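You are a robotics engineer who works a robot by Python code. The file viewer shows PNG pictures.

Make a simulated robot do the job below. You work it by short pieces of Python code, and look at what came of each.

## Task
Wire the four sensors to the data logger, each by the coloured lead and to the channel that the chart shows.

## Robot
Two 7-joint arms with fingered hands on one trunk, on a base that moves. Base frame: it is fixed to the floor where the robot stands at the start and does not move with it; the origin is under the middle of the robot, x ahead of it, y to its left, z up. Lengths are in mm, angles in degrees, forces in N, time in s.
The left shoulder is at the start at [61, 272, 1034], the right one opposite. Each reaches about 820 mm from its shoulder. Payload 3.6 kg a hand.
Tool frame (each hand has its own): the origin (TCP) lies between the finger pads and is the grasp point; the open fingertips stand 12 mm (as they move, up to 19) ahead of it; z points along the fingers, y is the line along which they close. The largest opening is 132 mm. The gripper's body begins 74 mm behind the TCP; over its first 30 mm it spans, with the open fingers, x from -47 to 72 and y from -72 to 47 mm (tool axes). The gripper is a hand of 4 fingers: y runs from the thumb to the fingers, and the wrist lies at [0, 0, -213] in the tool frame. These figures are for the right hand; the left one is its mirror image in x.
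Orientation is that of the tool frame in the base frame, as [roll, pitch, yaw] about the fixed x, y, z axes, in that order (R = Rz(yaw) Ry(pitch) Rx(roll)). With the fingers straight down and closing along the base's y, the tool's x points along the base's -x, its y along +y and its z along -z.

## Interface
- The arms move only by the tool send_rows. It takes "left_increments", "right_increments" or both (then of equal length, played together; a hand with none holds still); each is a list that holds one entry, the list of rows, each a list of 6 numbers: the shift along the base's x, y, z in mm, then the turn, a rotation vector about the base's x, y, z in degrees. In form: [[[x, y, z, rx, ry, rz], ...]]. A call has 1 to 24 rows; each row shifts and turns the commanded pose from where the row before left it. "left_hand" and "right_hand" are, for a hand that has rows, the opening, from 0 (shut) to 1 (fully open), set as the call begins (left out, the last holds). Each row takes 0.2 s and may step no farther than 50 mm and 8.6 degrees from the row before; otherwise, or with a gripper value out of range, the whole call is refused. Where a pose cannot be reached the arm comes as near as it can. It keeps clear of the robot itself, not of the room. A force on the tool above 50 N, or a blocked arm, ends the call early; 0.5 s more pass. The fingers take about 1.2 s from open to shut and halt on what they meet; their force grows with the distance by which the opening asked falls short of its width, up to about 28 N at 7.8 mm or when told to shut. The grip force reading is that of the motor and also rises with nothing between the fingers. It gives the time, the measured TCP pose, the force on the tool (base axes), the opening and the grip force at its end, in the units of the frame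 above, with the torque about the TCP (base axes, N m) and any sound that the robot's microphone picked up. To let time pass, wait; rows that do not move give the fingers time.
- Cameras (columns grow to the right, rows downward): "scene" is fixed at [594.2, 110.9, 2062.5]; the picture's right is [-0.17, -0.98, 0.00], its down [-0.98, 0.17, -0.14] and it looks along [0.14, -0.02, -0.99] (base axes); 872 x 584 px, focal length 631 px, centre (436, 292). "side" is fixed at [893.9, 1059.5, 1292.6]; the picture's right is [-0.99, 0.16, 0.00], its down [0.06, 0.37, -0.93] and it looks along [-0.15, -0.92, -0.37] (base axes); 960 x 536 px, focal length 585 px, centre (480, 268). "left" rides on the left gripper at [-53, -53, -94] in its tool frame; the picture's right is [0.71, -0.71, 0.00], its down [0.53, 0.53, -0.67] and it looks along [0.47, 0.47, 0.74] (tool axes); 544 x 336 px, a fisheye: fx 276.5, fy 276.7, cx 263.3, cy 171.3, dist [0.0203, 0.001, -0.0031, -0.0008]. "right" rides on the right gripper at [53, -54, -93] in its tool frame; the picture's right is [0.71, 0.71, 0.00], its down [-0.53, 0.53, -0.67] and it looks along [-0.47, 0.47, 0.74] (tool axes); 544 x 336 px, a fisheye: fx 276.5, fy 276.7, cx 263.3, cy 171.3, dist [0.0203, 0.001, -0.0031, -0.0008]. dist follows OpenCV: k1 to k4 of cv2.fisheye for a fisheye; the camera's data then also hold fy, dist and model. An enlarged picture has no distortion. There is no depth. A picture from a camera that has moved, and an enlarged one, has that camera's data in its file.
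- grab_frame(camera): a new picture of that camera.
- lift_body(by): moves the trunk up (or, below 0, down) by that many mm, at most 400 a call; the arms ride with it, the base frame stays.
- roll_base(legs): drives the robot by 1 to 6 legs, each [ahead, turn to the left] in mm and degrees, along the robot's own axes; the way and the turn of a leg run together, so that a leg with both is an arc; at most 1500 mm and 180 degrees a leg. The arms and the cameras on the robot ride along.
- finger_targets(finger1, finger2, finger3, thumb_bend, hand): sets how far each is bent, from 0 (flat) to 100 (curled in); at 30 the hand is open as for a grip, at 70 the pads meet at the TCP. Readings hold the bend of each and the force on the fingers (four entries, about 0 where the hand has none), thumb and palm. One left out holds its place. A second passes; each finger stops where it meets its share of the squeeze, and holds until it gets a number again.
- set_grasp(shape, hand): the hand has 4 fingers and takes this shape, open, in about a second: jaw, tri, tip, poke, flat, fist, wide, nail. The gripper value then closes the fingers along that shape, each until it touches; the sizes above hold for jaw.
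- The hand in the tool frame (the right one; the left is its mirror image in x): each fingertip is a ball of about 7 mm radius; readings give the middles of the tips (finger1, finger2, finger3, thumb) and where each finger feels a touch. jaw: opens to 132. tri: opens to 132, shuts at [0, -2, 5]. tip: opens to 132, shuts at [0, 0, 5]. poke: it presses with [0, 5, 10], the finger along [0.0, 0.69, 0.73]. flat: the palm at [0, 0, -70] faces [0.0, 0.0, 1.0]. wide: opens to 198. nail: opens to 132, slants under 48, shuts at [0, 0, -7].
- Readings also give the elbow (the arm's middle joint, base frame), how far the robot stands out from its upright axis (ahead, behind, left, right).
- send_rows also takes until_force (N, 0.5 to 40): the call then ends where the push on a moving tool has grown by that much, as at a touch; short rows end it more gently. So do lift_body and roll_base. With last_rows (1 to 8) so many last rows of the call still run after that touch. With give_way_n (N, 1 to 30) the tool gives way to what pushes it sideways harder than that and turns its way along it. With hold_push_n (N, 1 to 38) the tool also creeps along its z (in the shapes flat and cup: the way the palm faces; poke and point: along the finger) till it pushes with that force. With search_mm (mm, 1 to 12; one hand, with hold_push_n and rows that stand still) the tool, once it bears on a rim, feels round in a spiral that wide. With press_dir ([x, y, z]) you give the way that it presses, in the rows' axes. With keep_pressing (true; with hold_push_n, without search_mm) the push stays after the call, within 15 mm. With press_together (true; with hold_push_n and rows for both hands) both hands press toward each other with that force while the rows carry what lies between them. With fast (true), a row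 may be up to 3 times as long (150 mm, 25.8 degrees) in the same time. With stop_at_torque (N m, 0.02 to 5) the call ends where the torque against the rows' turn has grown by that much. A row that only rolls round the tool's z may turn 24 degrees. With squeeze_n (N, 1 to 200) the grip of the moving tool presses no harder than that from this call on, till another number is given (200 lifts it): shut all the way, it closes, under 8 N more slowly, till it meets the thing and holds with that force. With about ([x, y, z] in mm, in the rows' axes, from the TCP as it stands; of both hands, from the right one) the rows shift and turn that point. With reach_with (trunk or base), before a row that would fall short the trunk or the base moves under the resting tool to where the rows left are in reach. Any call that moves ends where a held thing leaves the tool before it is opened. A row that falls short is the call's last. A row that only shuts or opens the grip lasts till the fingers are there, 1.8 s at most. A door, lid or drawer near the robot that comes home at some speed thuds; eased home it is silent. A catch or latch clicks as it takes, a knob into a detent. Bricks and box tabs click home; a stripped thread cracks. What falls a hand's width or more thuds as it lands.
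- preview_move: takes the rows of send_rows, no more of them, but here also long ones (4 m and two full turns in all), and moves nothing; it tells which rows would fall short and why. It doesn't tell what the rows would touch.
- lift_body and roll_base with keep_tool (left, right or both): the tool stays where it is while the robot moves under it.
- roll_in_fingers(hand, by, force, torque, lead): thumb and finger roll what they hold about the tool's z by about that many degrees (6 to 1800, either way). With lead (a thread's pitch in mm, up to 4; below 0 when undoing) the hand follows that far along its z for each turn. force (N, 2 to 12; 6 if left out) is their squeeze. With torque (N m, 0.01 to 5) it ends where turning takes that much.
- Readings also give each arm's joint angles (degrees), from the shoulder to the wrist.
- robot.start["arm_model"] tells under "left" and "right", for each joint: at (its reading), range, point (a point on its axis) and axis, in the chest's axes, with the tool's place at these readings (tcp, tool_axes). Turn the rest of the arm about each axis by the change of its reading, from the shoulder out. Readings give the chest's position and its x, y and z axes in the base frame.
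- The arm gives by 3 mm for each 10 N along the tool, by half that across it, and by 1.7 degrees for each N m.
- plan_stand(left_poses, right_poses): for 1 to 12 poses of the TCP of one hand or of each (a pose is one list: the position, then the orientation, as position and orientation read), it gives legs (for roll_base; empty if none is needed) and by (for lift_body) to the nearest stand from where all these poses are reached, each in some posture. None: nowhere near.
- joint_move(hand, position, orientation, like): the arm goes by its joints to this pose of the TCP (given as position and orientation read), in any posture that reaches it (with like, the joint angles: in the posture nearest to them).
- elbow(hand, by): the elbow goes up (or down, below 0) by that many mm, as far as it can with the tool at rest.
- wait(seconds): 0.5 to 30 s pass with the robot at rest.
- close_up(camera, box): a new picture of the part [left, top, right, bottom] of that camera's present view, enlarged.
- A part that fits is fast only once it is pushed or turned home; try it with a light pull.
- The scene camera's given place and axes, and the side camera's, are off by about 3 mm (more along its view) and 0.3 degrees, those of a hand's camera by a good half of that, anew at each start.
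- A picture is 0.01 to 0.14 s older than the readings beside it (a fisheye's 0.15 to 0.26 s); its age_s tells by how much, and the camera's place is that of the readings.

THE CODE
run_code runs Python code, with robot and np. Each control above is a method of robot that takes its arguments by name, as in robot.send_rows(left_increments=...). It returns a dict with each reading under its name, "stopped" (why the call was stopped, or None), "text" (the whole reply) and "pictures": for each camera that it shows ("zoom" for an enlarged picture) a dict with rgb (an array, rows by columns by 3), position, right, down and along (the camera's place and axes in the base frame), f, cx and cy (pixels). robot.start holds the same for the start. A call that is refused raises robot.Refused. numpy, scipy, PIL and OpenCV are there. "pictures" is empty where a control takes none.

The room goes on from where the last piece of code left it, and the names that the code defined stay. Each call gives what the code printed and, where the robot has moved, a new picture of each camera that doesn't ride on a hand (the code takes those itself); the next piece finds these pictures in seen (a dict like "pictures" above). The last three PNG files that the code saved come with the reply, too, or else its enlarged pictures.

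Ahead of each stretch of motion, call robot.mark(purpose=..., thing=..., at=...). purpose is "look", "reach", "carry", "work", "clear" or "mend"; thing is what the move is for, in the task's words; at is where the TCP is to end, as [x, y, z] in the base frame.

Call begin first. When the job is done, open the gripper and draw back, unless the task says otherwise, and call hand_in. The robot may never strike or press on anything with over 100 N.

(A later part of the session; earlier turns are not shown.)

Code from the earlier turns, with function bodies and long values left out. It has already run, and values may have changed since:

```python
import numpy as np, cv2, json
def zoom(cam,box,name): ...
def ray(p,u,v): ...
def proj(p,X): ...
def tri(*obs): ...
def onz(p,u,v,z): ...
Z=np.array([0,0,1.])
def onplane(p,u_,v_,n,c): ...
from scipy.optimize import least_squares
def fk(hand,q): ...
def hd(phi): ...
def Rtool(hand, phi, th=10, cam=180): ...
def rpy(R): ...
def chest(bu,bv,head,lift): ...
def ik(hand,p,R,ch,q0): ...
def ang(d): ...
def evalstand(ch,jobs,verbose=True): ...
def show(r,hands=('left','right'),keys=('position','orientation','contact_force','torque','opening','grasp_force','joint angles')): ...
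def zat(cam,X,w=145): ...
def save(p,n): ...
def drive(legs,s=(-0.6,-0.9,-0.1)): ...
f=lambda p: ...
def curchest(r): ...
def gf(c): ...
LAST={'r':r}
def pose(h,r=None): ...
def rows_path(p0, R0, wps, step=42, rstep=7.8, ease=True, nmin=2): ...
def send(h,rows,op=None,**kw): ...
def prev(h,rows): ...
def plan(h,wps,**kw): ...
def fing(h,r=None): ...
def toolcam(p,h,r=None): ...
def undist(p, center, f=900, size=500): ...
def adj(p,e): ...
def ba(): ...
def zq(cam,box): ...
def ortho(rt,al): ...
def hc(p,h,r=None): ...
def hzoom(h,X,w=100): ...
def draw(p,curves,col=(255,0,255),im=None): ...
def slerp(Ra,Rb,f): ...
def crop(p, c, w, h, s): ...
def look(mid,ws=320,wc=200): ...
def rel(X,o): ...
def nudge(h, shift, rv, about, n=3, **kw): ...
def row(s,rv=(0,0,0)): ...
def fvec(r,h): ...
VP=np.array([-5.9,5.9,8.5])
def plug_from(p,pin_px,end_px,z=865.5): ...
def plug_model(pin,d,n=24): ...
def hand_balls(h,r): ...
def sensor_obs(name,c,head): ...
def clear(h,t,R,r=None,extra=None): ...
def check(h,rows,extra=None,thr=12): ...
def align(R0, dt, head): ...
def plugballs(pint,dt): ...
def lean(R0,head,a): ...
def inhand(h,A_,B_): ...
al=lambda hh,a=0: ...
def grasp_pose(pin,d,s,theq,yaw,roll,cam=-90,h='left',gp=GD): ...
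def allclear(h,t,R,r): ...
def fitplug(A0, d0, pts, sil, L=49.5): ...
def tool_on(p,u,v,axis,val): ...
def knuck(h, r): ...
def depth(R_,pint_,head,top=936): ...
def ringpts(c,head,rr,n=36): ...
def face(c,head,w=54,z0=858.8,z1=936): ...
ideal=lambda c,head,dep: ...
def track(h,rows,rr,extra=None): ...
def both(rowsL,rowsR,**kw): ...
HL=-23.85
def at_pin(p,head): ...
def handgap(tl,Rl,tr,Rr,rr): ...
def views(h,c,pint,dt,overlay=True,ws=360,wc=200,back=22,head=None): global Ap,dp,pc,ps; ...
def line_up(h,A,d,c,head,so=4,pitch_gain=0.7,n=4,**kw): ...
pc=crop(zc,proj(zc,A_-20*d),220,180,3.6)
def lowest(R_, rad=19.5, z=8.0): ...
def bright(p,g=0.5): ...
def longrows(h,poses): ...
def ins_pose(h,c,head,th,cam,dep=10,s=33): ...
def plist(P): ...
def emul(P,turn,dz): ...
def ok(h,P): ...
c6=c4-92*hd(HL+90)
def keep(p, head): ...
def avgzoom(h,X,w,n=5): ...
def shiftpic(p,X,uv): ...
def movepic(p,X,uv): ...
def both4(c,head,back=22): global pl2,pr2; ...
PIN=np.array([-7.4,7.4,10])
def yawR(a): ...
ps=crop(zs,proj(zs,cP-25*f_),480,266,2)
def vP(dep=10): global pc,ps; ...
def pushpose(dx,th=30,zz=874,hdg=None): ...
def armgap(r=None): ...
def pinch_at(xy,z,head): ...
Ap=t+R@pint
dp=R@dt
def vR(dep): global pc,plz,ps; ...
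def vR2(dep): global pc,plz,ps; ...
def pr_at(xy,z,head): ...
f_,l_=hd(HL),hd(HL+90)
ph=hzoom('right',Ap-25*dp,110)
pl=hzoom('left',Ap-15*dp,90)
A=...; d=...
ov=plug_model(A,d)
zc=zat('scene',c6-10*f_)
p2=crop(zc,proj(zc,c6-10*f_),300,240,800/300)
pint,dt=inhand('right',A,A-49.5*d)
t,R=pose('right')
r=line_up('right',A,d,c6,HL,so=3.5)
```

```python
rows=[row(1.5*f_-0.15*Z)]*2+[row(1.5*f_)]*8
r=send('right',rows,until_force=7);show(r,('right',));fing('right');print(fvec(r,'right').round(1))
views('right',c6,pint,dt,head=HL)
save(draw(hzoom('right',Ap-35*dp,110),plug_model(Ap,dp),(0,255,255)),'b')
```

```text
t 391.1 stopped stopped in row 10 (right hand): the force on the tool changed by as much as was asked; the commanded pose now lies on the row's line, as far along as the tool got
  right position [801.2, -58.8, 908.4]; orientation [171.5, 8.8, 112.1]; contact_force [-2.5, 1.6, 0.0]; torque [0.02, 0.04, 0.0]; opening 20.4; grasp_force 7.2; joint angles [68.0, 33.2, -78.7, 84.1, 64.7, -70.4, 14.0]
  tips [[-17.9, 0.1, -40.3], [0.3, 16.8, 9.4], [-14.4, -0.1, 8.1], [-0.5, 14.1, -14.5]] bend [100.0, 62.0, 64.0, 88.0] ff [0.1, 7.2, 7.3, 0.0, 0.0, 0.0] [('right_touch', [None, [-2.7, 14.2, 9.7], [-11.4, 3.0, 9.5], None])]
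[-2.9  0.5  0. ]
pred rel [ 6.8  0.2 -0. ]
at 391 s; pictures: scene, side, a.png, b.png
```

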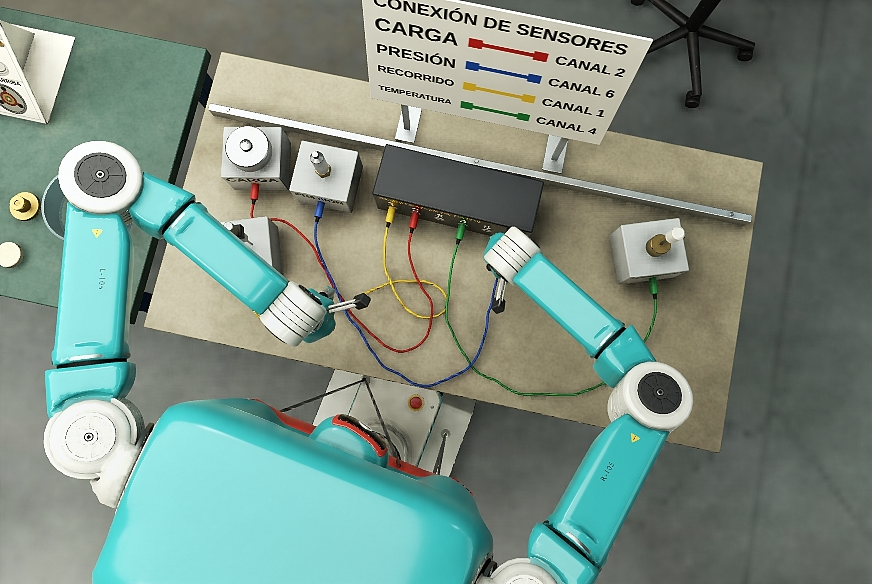

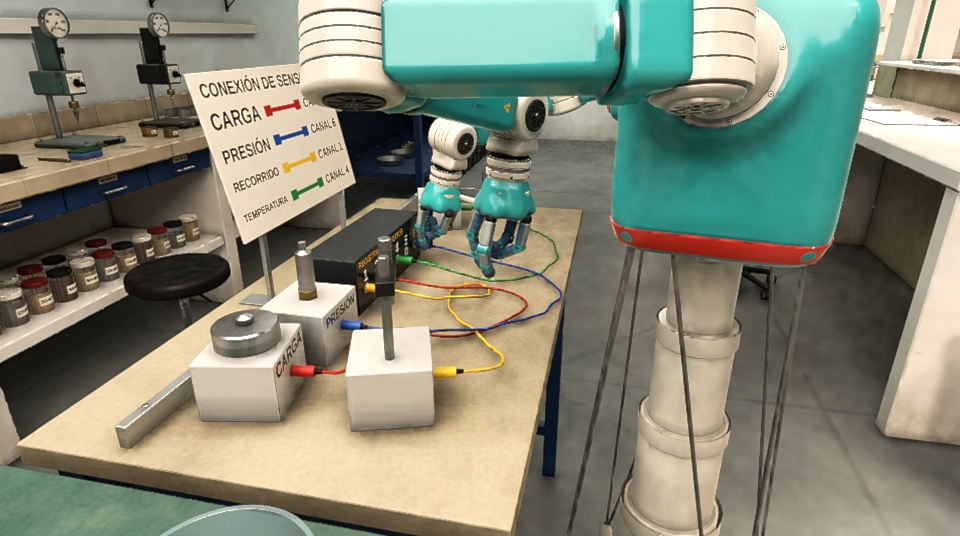

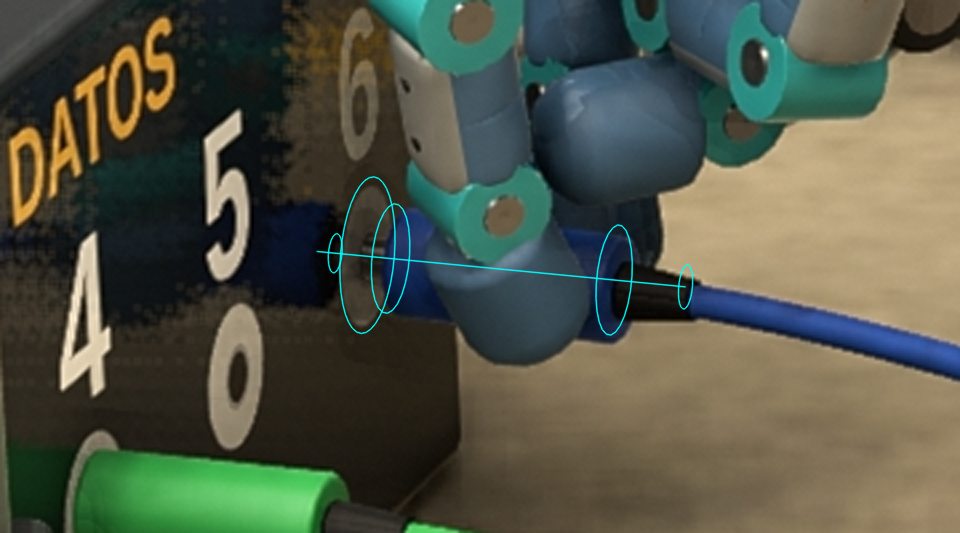

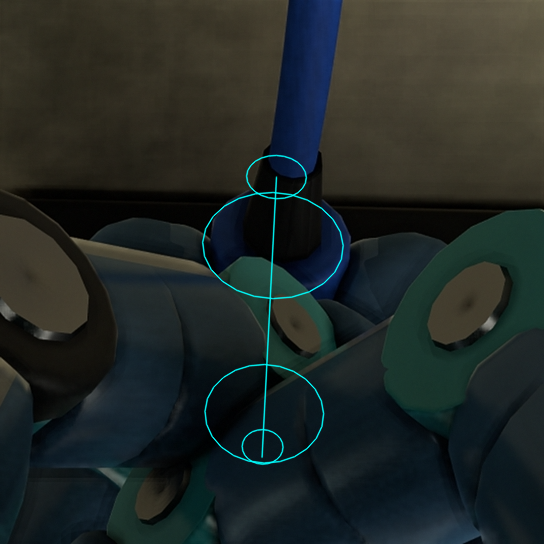

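```python
ph=hzoom('right',Ap-35*dp,110)
def fit_in(c,head,pts,sil,dep0=6):
    # the axis goes through the socket's mouth
    def un(x):
        dd=np.array([np.cos(x[2])*np.cos(x[1]),np.cos(x[2])*np.sin(x[1]),np.sin(x[2])]);return c+x[0]*dd,dd
    PR=[(ray(p,u,v),s) for p,u,v,s in pts];SR=[(ray(p,u,v),rr) for p,u,v,rr in sil]
    def f(x):
        A_,dd=un(x);o=[]
        for (oo,w),s in PR:
            X=A_-s*dd-oo;o+=list(X-w*(X@w))
        for (oo,w),rr in SR:
            n=np.cross(w,dd);n/=np.linalg.norm(n);o.append(abs((A_-oo)@n)-rr)
        return np.array(o)
    s=least_squares(f,[dep0,np.radians(head),0]);A_,dd=un(s.x)
    print('depth',s.x[0].round(1),'yaw err',(ang(dd)-head).round(1),'pitch',np.degrees(s.x[2]).round(1),'res',s.fun.round(1));return A_,dd
A,d=fit_in(c6,HL,[(ps,695,301,49.5),(ps,620,288,40),(ph,294,160,49.5)],[(ps,420,209,7),(ps,420,318,7),(ps,610,233,7),(ps,600,341,7),(ph,210,250,7),(ph,351,250,7)])
ov=plug_model(A,d)
save(draw(ps,ov+[ringpts(c6,HL,10)],(0,255,255)),'a');save(draw(ph,ov,(0,255,255)),'b');save(bright(ps['rgb']) if False else ps,'c')
t,R=pose('right');print('PIN rel',rel(t+R@PIN,c6).round(1),'VP rel',rel(t+R@VP,c6).round(1))
```

```text
depth 5.4 yaw err -2.2 pitch 1.9 res [ 0.3 -0.1  0.2 -0.2  0.1 -0.2 -0.1 -0.2 -0.1 -0.3  0.  -0.1 -0.2  0.2 -0.1]
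PIN rel [-26.6  -0.1   3. ] VP rel [-29.   -0.2   4.1]
at 391 s; pictures: a.png, b.png, c.png
```

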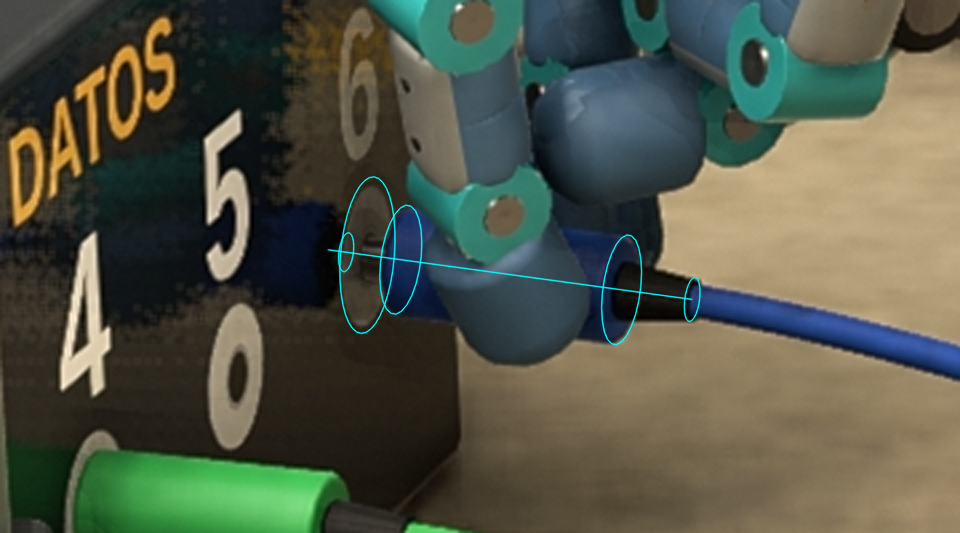

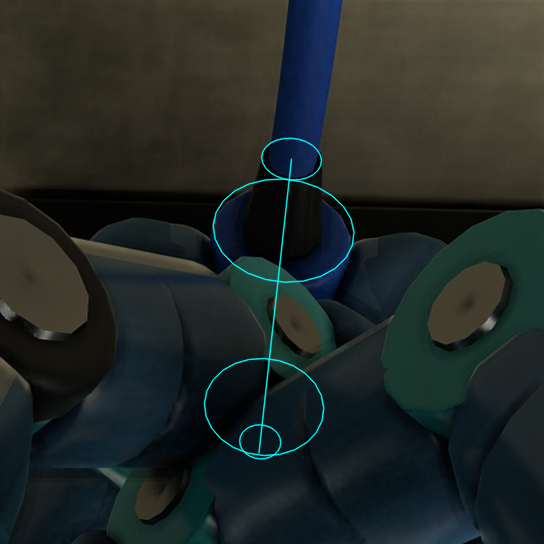

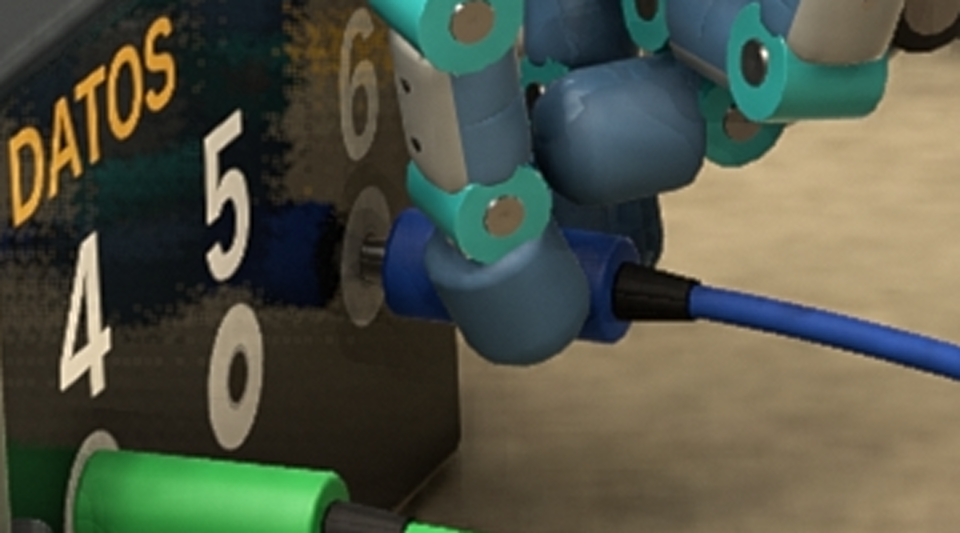

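```python
r=robot.finger_targets(finger2=60.5,finger3=61,hand='right');LAST['r']=r;show(r,('right',));fing('right')
views('right',c6,pint,dt,overlay=False)
ph=hzoom('right',Ap-35*dp,110)
save(draw(ps,plug_model(A,d),(0,255,255)),'a');save(draw(ph,plug_model(A,d),(0,255,255)),'b')
t,R=pose('right');print('VP rel',rel(t+R@VP,c6).round(1))
```

```text
t 392.3 stopped None
  right position [801.4, -59.0, 907.4]; orientation [171.1, 8.9, 112.2]; contact_force [0.3, 0.0, 1.1]; torque [-0.01, -0.04, 0.0]; opening 20.0; grasp_force 0.0; joint angles [67.9, 33.4, -78.7, 84.4, 64.3, -70.0, 14.2]
  tips [[-17.9, 0.1, -40.3], [-0.9, 23.3, 6.1], [-22.1, 0.0, 5.7], [-0.5, 14.1, -14.5]] bend [100.0, 60.0, 61.0, 88.0] ff [0.0, 0.1, 0.0, 0.0, 0.0, 0.0] []
pred rel [ 7.1  0.3 -0.7]
VP rel [-28.7  -0.2   3.1]
at 392 s; pictures: scene, side, a.png, b.png
```

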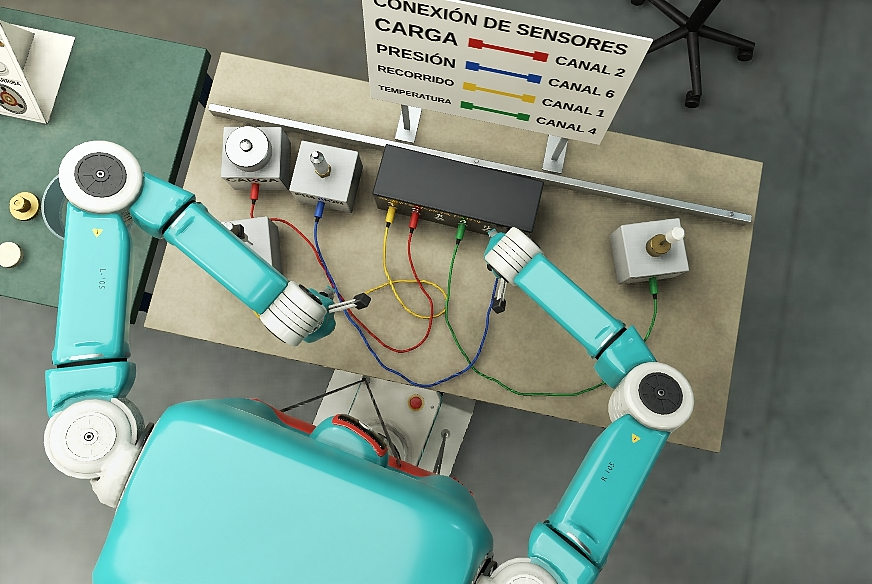

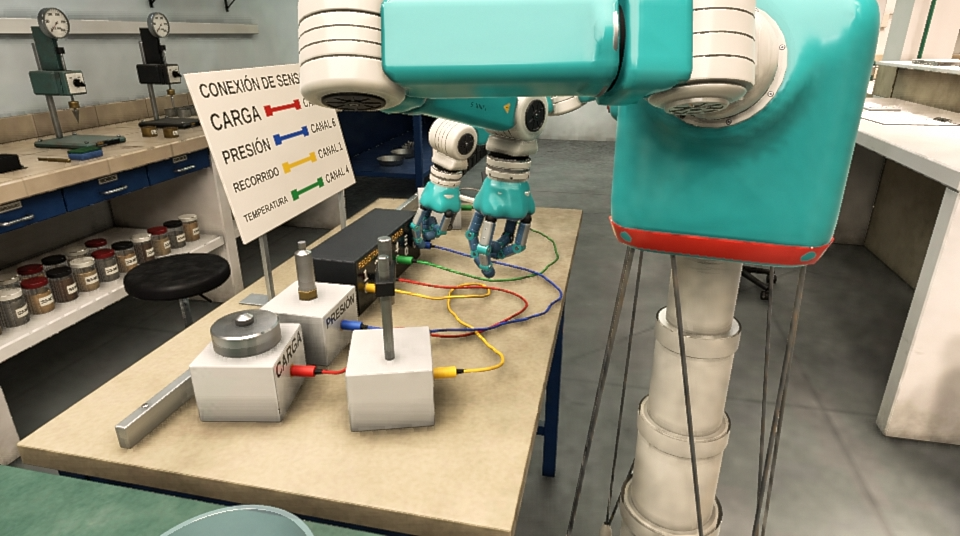

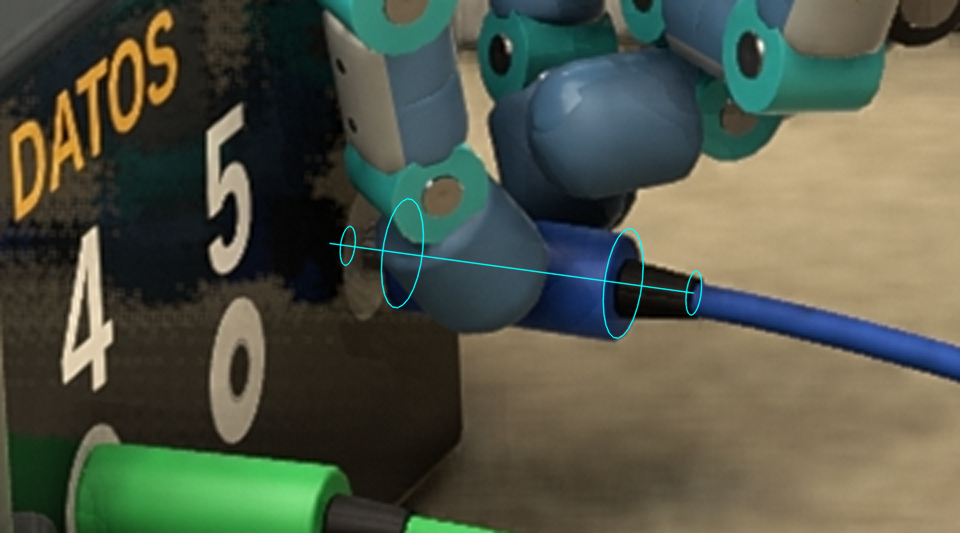

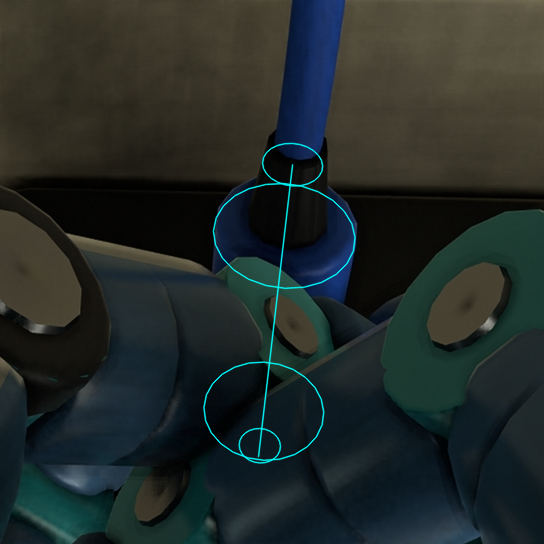

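```python
A,d=fit_in(c6,HL,[(ps,700,300,49.5),(ps,624,286,40),(ph,300,143,49.5)],[(ps,560,222,7),(ps,550,330,7),(ps,610,230,7),(ps,600,337,7),(ph,214,250,7),(ph,355,240,7)])
q=c6-41.5*d;print('relief axis rel',rel(q,c6).round(1))
t,R=pose('right');print('VP rel',rel(t+R@VP,c6).round(1),'lean',np.degrees(np.arcsin(R[:,2]@f_)).round(1),'side lean',np.degrees(np.arcsin(R[:,2]@l_)).round(1),'tool heading',ang(R@np.array([-1,1,0.])).round(1))
```

```text
depth 4.6 yaw err -2.6 pitch 2.8 res [ 0.  -0.   0.  -0.7  0.2 -0.3  0.5 -0.5  0.6  0.  -0.3 -0.  -0.4  0.1 -0.2]
relief axis rel [-41.4   1.9  -2. ]
VP rel [-28.7  -0.2   3.1] lean 12.6 side lean 0.3 tool heading -22.1
at 392 s; pictures: none, as the robot has not moved
```

```python
sh=-13.0*f_+1.4*l_-6.4*Z
rows=[row(-4*f_+0.9*l_-1.0*Z),row(-6*f_+0.5*l_-3.0*Z),row(-3*f_-2.4*Z)]
r=send('right',rows);show(r,('right',));fing('right')
t,R=pose('right');print('VP rel',rel(t+R@VP,c6).round(1))
views('right',c6,pint,dt,overlay=False)
ph=hzoom('right',c6-35*f_,110)
save(draw(ps,plug_model(A,d)+[[t+R@VP]],(0,255,255)),'a');save(draw(ph,plug_model(A,d),(0,255,255)),'b')
```

```text
t 393.3 stopped None
  right position [789.0, -53.5, 901.7]; orientation [171.1, 8.9, 112.2]; contact_force [0.5, -0.7, -0.5]; torque [0.0, -0.01, -0.02]; opening 20.6; grasp_force 0.1; joint angles [66.8, 34.3, -79.2, 87.7, 62.6, -70.2, 16.7]
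  tips [[-17.9, 0.1, -40.3], [-0.9, 23.3, 6.1], [-22.6, 0.6, 4.9], [-0.5, 14.1, -14.5]] bend [100.0, 60.0, 61.0, 88.0] ff [0.0, 0.0, 0.0, 0.1, 0.1, 0.0] []
VP rel [-42.3  -0.2  -2.6]
pred rel [-6.4  0.3 -6.4]
at 393 s; pictures: scene, side, a.png, b.png
```

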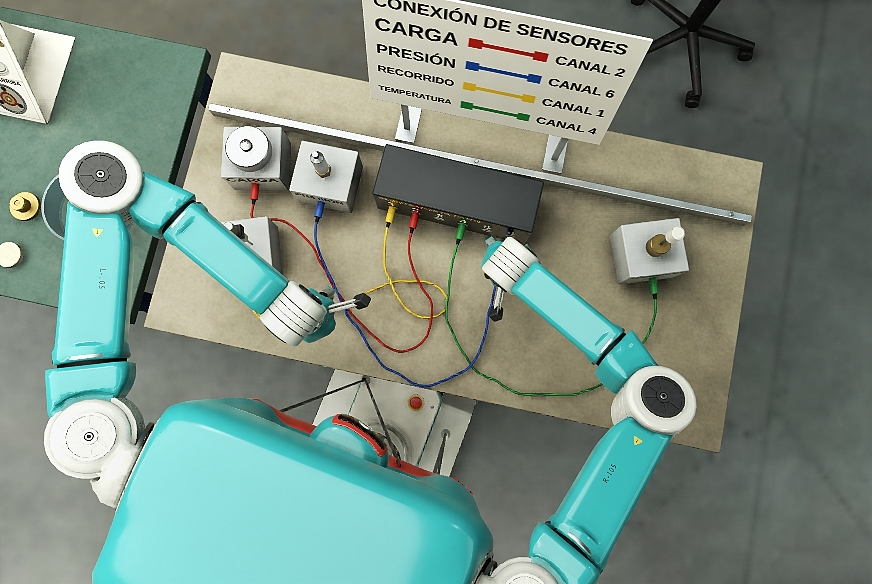

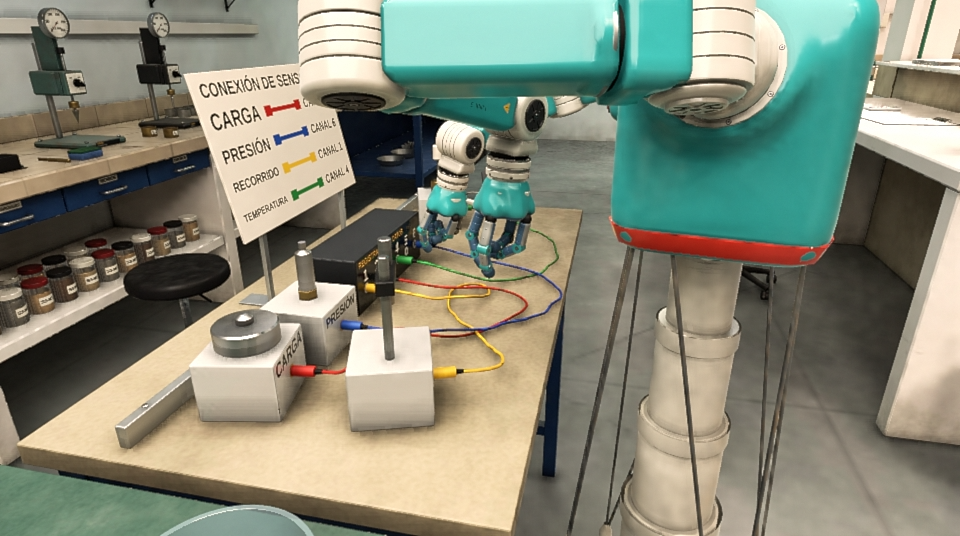

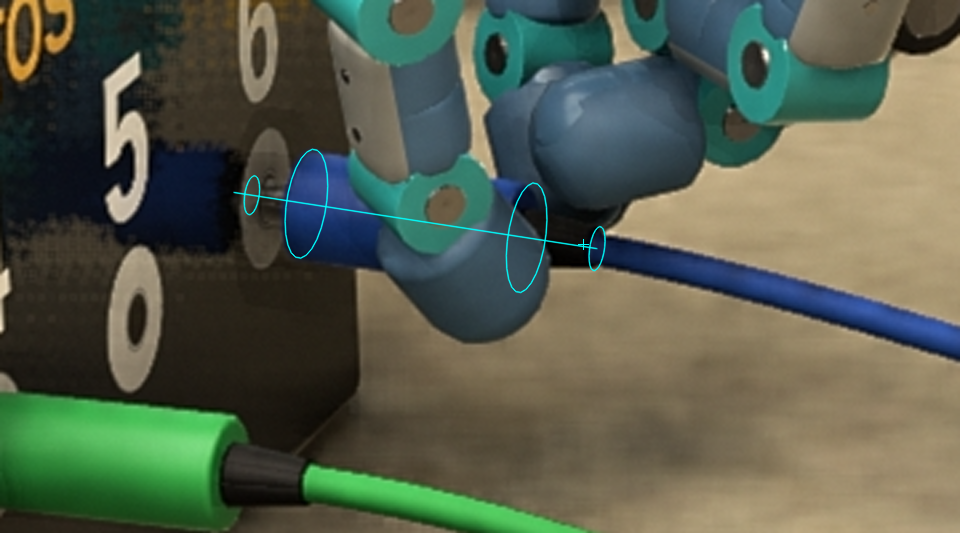

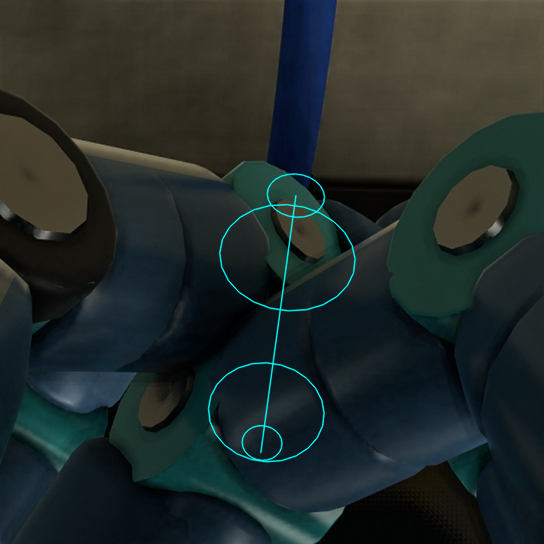

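```python
r=robot.finger_targets(finger2=68,finger3=68,hand='right');LAST['r']=r;show(r,('right',));fing('right');print(fvec(r,'right').round(1))
t,R=pose('right');print('VP rel',rel(t+R@VP,c6).round(1))
views('right',c6,pint,dt,overlay=False)
ph=hzoom('right',c6-35*f_,110)
save(draw(ps,plug_model(A,d)+[[t+R@VP]],(0,255,255)),'a');save(draw(ph,plug_model(A,d),(0,255,255)),'b')
```

```text
t 394.6 stopped None
  right position [790.3, -54.6, 902.6]; orientation [171.1, 9.0, 112.2]; contact_force [1.6, -0.7, 0.4]; torque [-0.01, -0.01, -0.02]; opening 18.7; grasp_force 3.1; joint angles [66.8, 34.3, -79.2, 87.6, 62.6, -70.1, 16.6]
  tips [[-18.3, -0.3, -39.3], [0.6, 11.2, 6.5], [-11.1, -0.8, 5.7], [-0.6, 13.5, -15.2]] bend [100.0, 66.0, 67.0, 89.0] ff [0.1, 3.1, 3.0, 0.0, 0.1, 0.0] [('right_touch', [None, [-4.5, 7.8, 5.9], [-8.3, 4.0, 5.9], None])]
[ 0.6  0.1 -0. ]
VP rel [-40.6  -0.7  -1.7]
pred rel [-4.8 -0.2 -5.5]
at 395 s; pictures: scene, side, a.png, b.png
```

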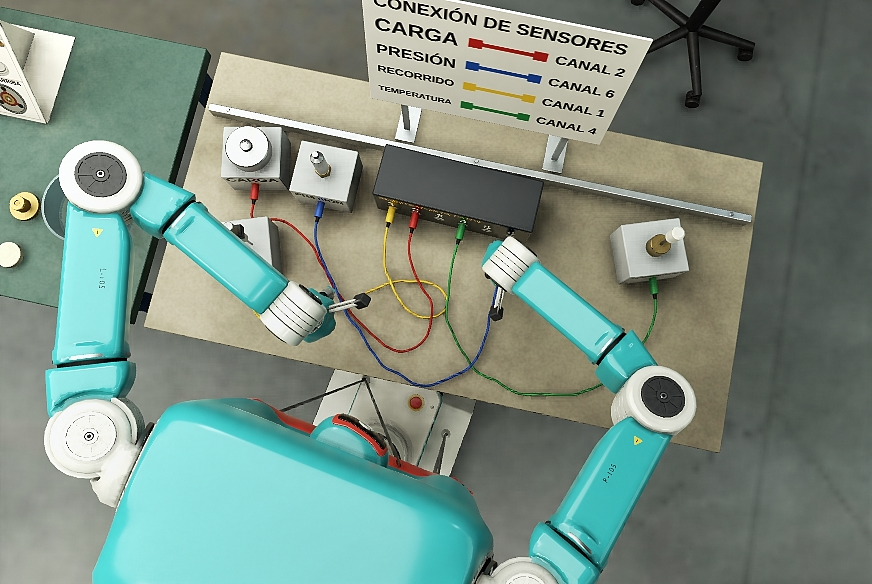

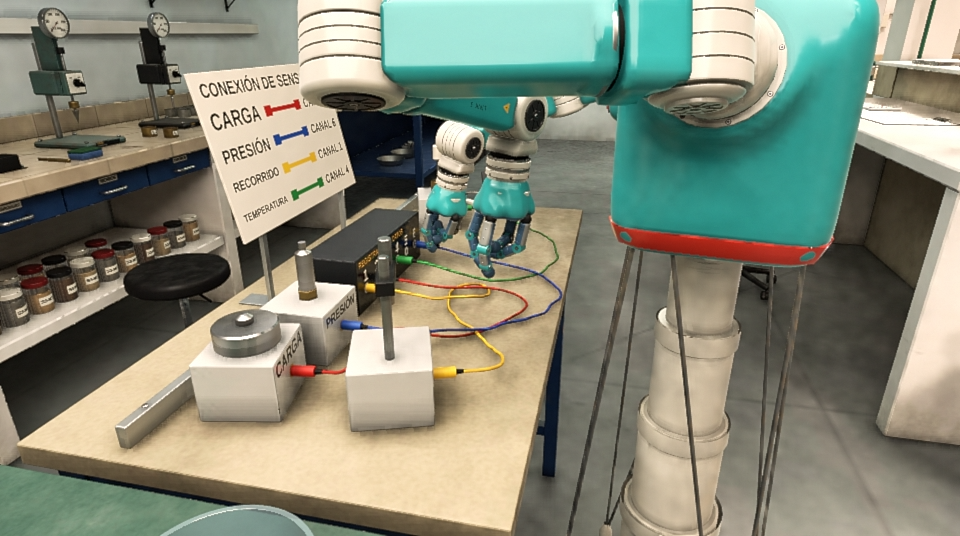

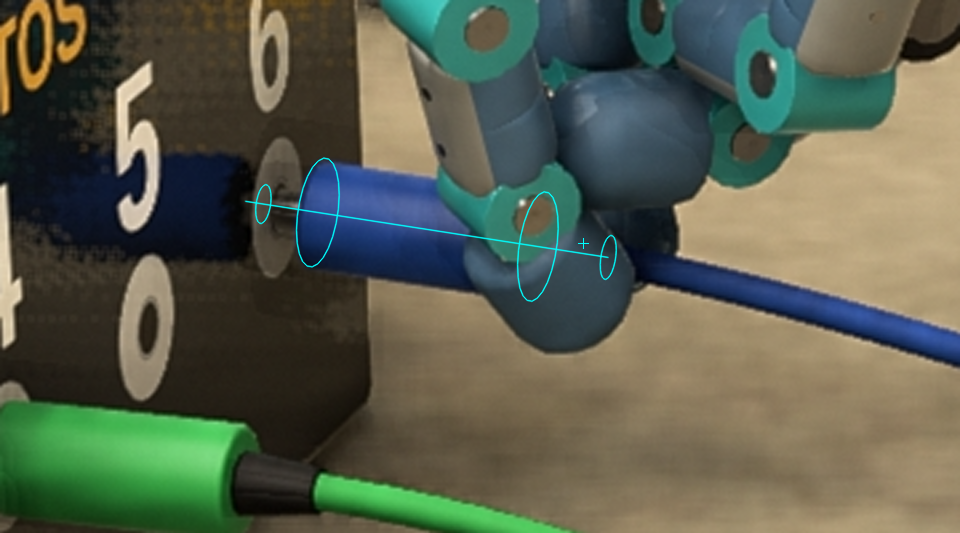

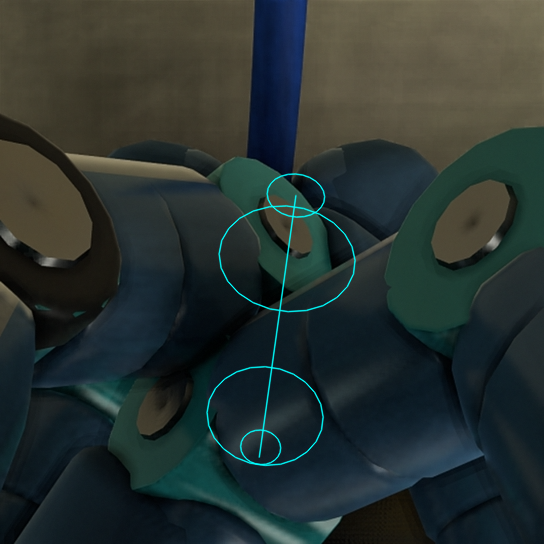

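```python
rows=[row(0.5*f_+1.5*Z),row(1.0*f_+1.2*Z+0.2*l_)]+[row(1.5*f_)]*9
r=send('right',rows,until_force=13);show(r,('right',));fing('right');print(fvec(r,'right').round(1))
print(r['text'][-300:])
t,R=pose('right');print('VP rel',rel(t+R@VP,c6).round(1))
views('right',c6,pint,dt,overlay=False)
save(draw(ps,ideal(c6,HL,10)+[ringpts(c6,HL,10)],(0,255,255)),'a');save(ps,'b')
```

```text
t 397.2 stopped stopped in row 11 (right hand): the force on the tool changed by as much as was asked; the commanded pose now lies on the row's line, as far along as the tool got
  right position [793.5, -53.8, 902.4]; orientation [171.4, 8.4, 112.3]; contact_force [-2.1, 1.5, -0.7]; torque [0.0, 0.02, -0.04]; opening 18.8; grasp_force 2.8; joint angles [67.1, 33.5, -78.8, 85.8, 63.6, -70.3, 15.2]
  tips [[-18.3, -0.3, -39.3], [0.6, 12.5, 6.8], [-9.6, -0.5, 5.4], [0.0, 15.1, -14.6]] bend [100.0, 66.0, 68.0, 91.0] ff [0.0, 2.3, 3.7, 0.0, 0.1, 0.0] [('right_touch', [None, [-4.4, 9.1, 4.3], [-10.0, 4.9, 4.9], None])]
[-2.5  0.5 -0.7]
, 437.0]
chest position: [423.3, 310.7, 1267.5]
chest axes: [[0.8562, -0.5166, -0.005], [0.5167, 0.8562, 0.0001], [0.0042, -0.0026, 1.0]]
stopped in row 11 (right hand): the force on the tool changed by as much as was asked; the commanded pose now lies on the row's line, as far along as the tool got
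VP rel [-38.1   1.3  -2. ]
pred rel [-2.3  1.9 -6.2]
at 397 s; pictures: scene, side, a.png, b.png
```

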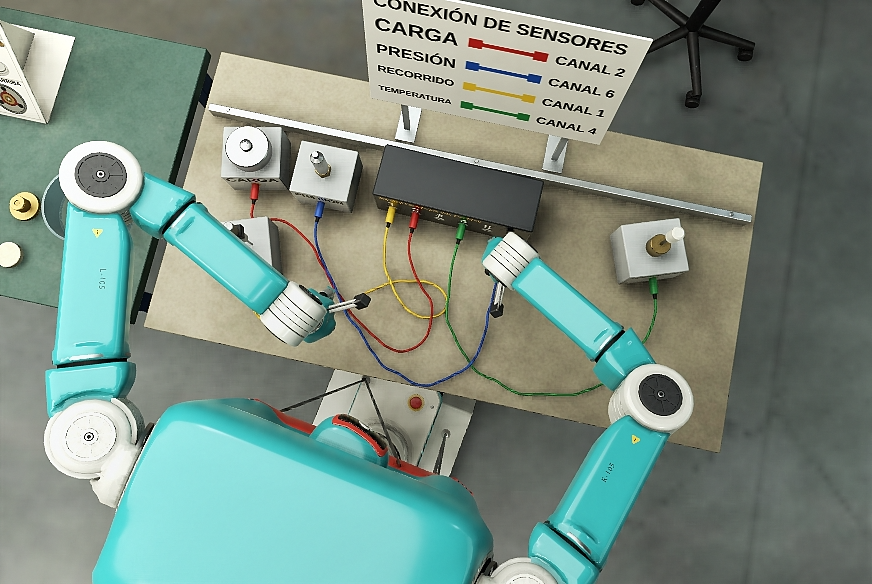

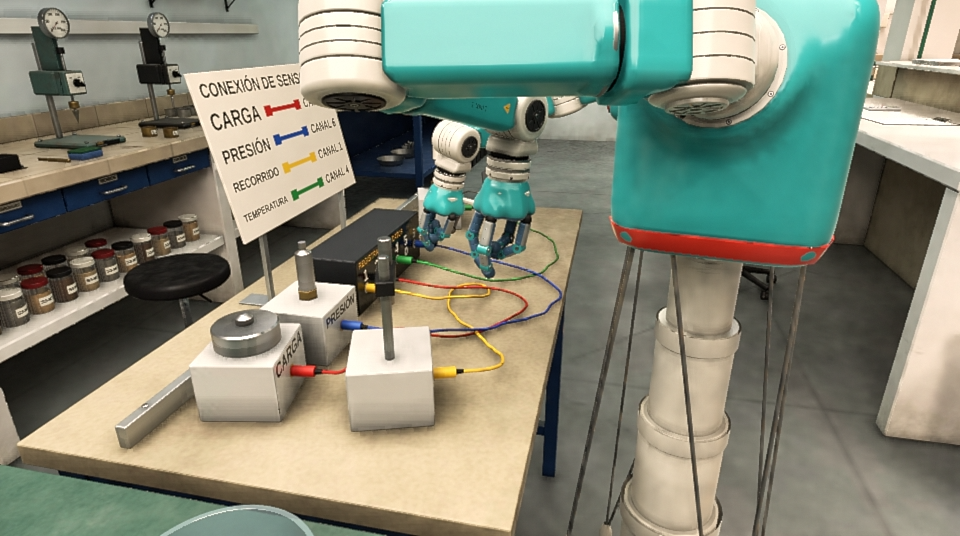

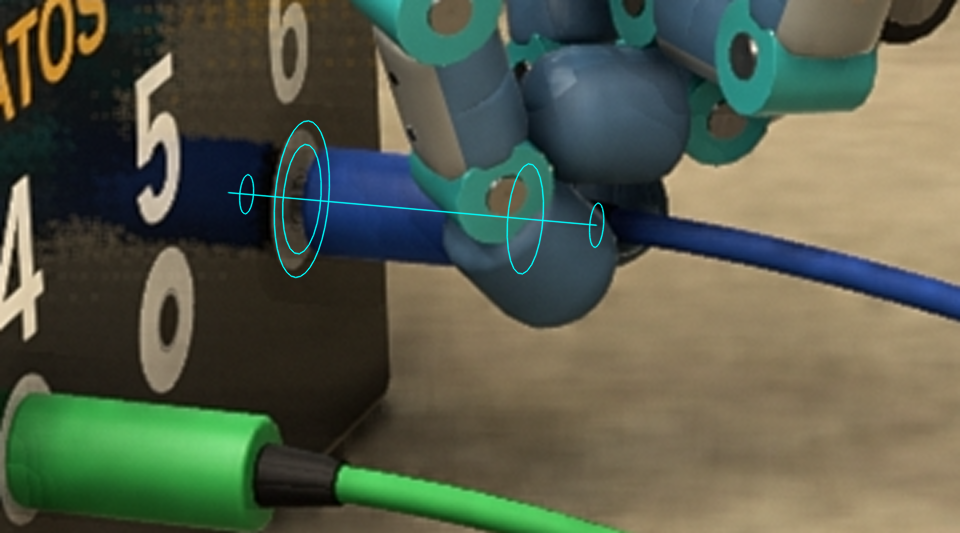

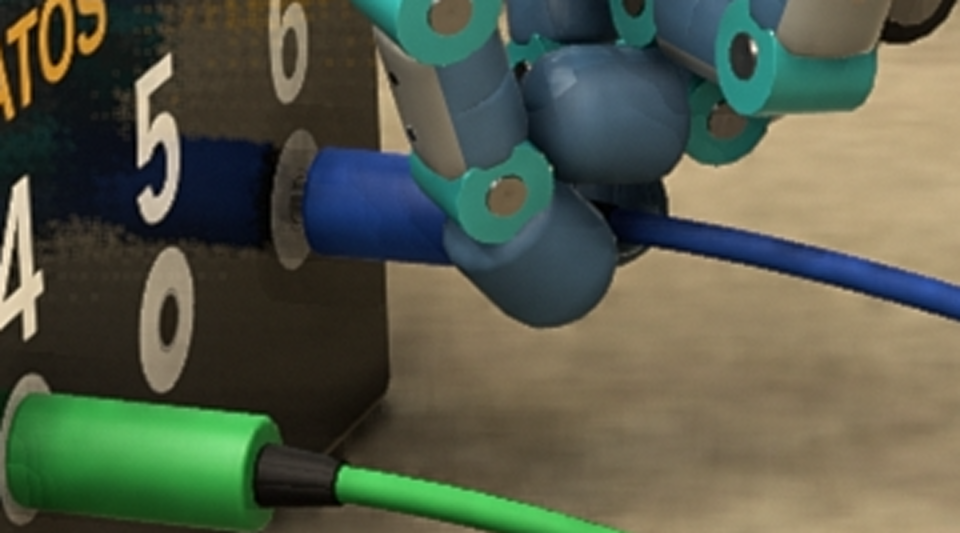

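```python
ph=hzoom('right',c6-35*f_,130)
save(draw(ph,ideal(c6,HL,6.5)+[[c6-30*f_,c6-90*f_]],(0,255,255)),'a')
zc=zat('scene',c6-10*f_);p2=crop(zc,proj(zc,c6-10*f_),300,240,800/300)
save(draw(p2,ideal(c6,HL,6.5)+[ringpts(c6,HL,10)],(0,255,255)),'b')
z3=zq('scene',[470,130,640,245]);save(z3,'c');print(z3['rgb'].shape)
```

```text
(584, 872, 3)
at 397 s; pictures: a.png, b.png, c.png
```

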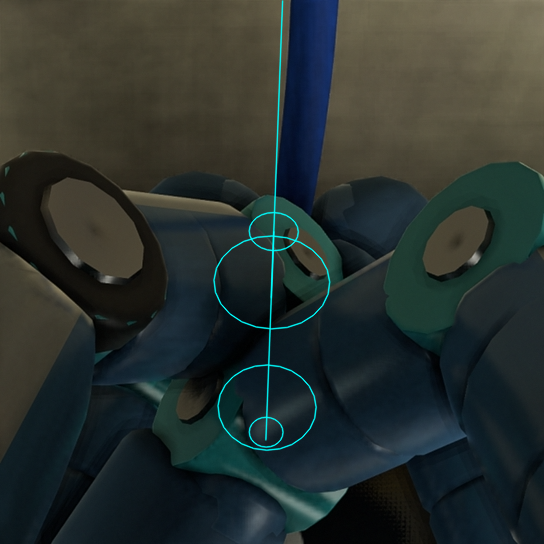

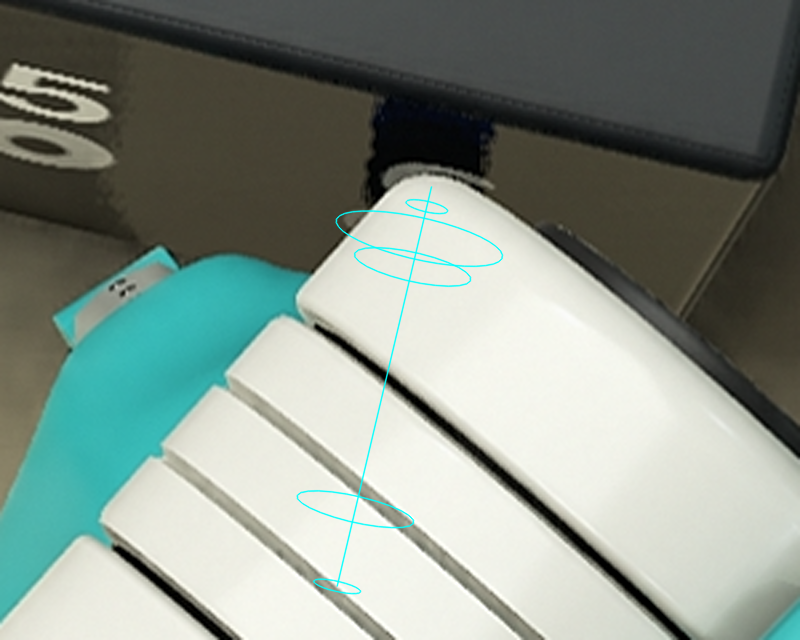

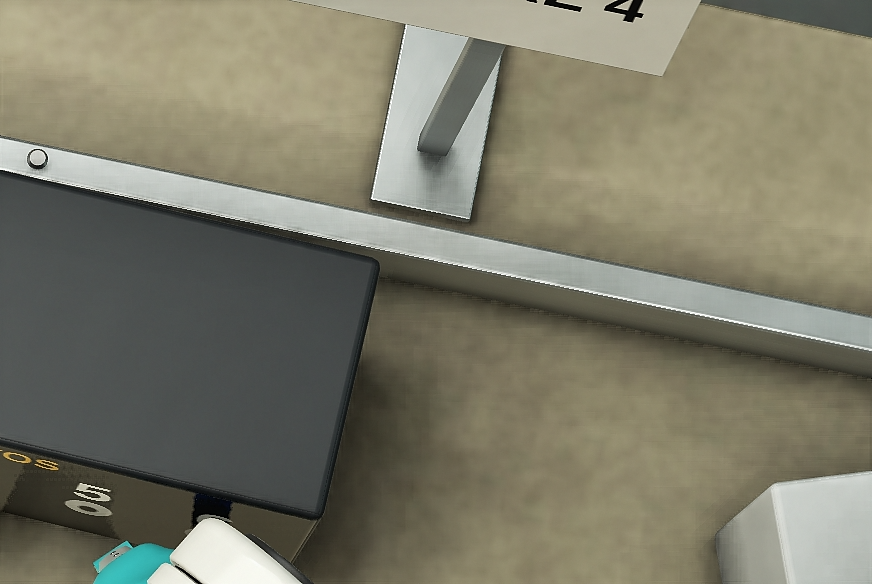

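```python
a1,a2=onz(z3,500,302,858.5),onz(z3,860,376,858.5);b1=onz(z3,378,260,957)
u=(a2-a1)/np.linalg.norm(a2-a1);n_=np.cross(Z,u);print(a1,a2,b1,ang(n_),'gap',((a1-b1)@n_).round(1))
def axis_lat(pic,u,v,z):
    return rel(onz(pic,u,v,z),c6).round(1)
print(axis_lat(ph,297,197,898.3),axis_lat(ph,304,120,898))
zs=zat('side',c6-20*f_,160);p1=crop(zs,proj(zs,c6-15*f_),240,133,4)
c6n=c6+0.7*f_
save(draw(p1,ideal(c6n,HL,6.3)+[ringpts(c6n,HL,9)],(0,255,255)),'a')
```

```text
[ 917.9 -210.   858.5] [ 864.7 -341.6  858.5] [ 914.2 -143.9  957. ] -22.011283197919333 gap 28.2
[-49.6   2.4   0.5] [-61.1   2.6   0.2]
at 397 s; pictures: a.png
```

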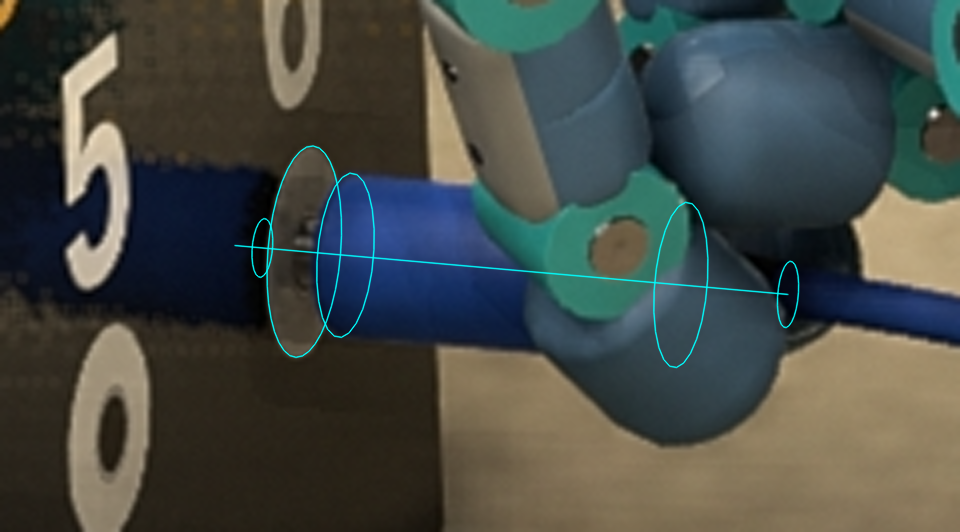

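```python
c6=c6n
rows=[row(-1.2*l_-0.5*f_),row(-0.7*l_+0.5*f_)]+[row(1.5*f_)]*10
r=send('right',rows,until_force=14);show(r,('right',));fing('right');print(fvec(r,'right').round(1))
print([ (k,r[k]) for k in r if 'sound' in k or 'hear' in k])
t,R=pose('right');print('VP rel',rel(t+R@VP,c6).round(1))
zs=zat('side',c6-20*f_,160);p1=crop(zs,proj(zs,c6-15*f_),240,133,4)
save(draw(p1,ideal(c6,HL,10)+[ringpts(c6,HL,9)],(0,255,255)),'a');save(p1,'b')
ph=hzoom('right',c6-35*f_,130)
save(draw(ph,ideal(c6,HL,10)+[[c6-30*f_,c6-90*f_]],(0,255,255)),'c')
```

```text
t 400.3 stopped None
  right position [802.6, -62.2, 902.0]; orientation [171.6, 8.3, 112.4]; contact_force [-10.2, 2.6, -2.8]; torque [0.02, 0.03, -0.04]; opening 17.8; grasp_force 7.0; joint angles [67.4, 32.5, -78.3, 82.0, 64.9, -69.8, 12.2]
  tips [[-17.5, 0.0, -40.7], [0.6, 11.1, 4.0], [-9.3, 0.0, 3.7], [-0.7, 15.5, -17.6]] bend [100.0, 68.0, 69.0, 89.0] ff [0.0, 5.0, 8.9, 0.0, 0.0, 0.0] [('right_touch', [None, [-3.7, 12.1, 5.4], [-13.4, 4.3, 3.9], None])]
[-10.4  -1.7  -2.8]
[('heard', 'snap')]
VP rel [-27.1  -2.7  -2.4]
at 400 s; pictures: scene, side, a.png, b.png, c.png
```

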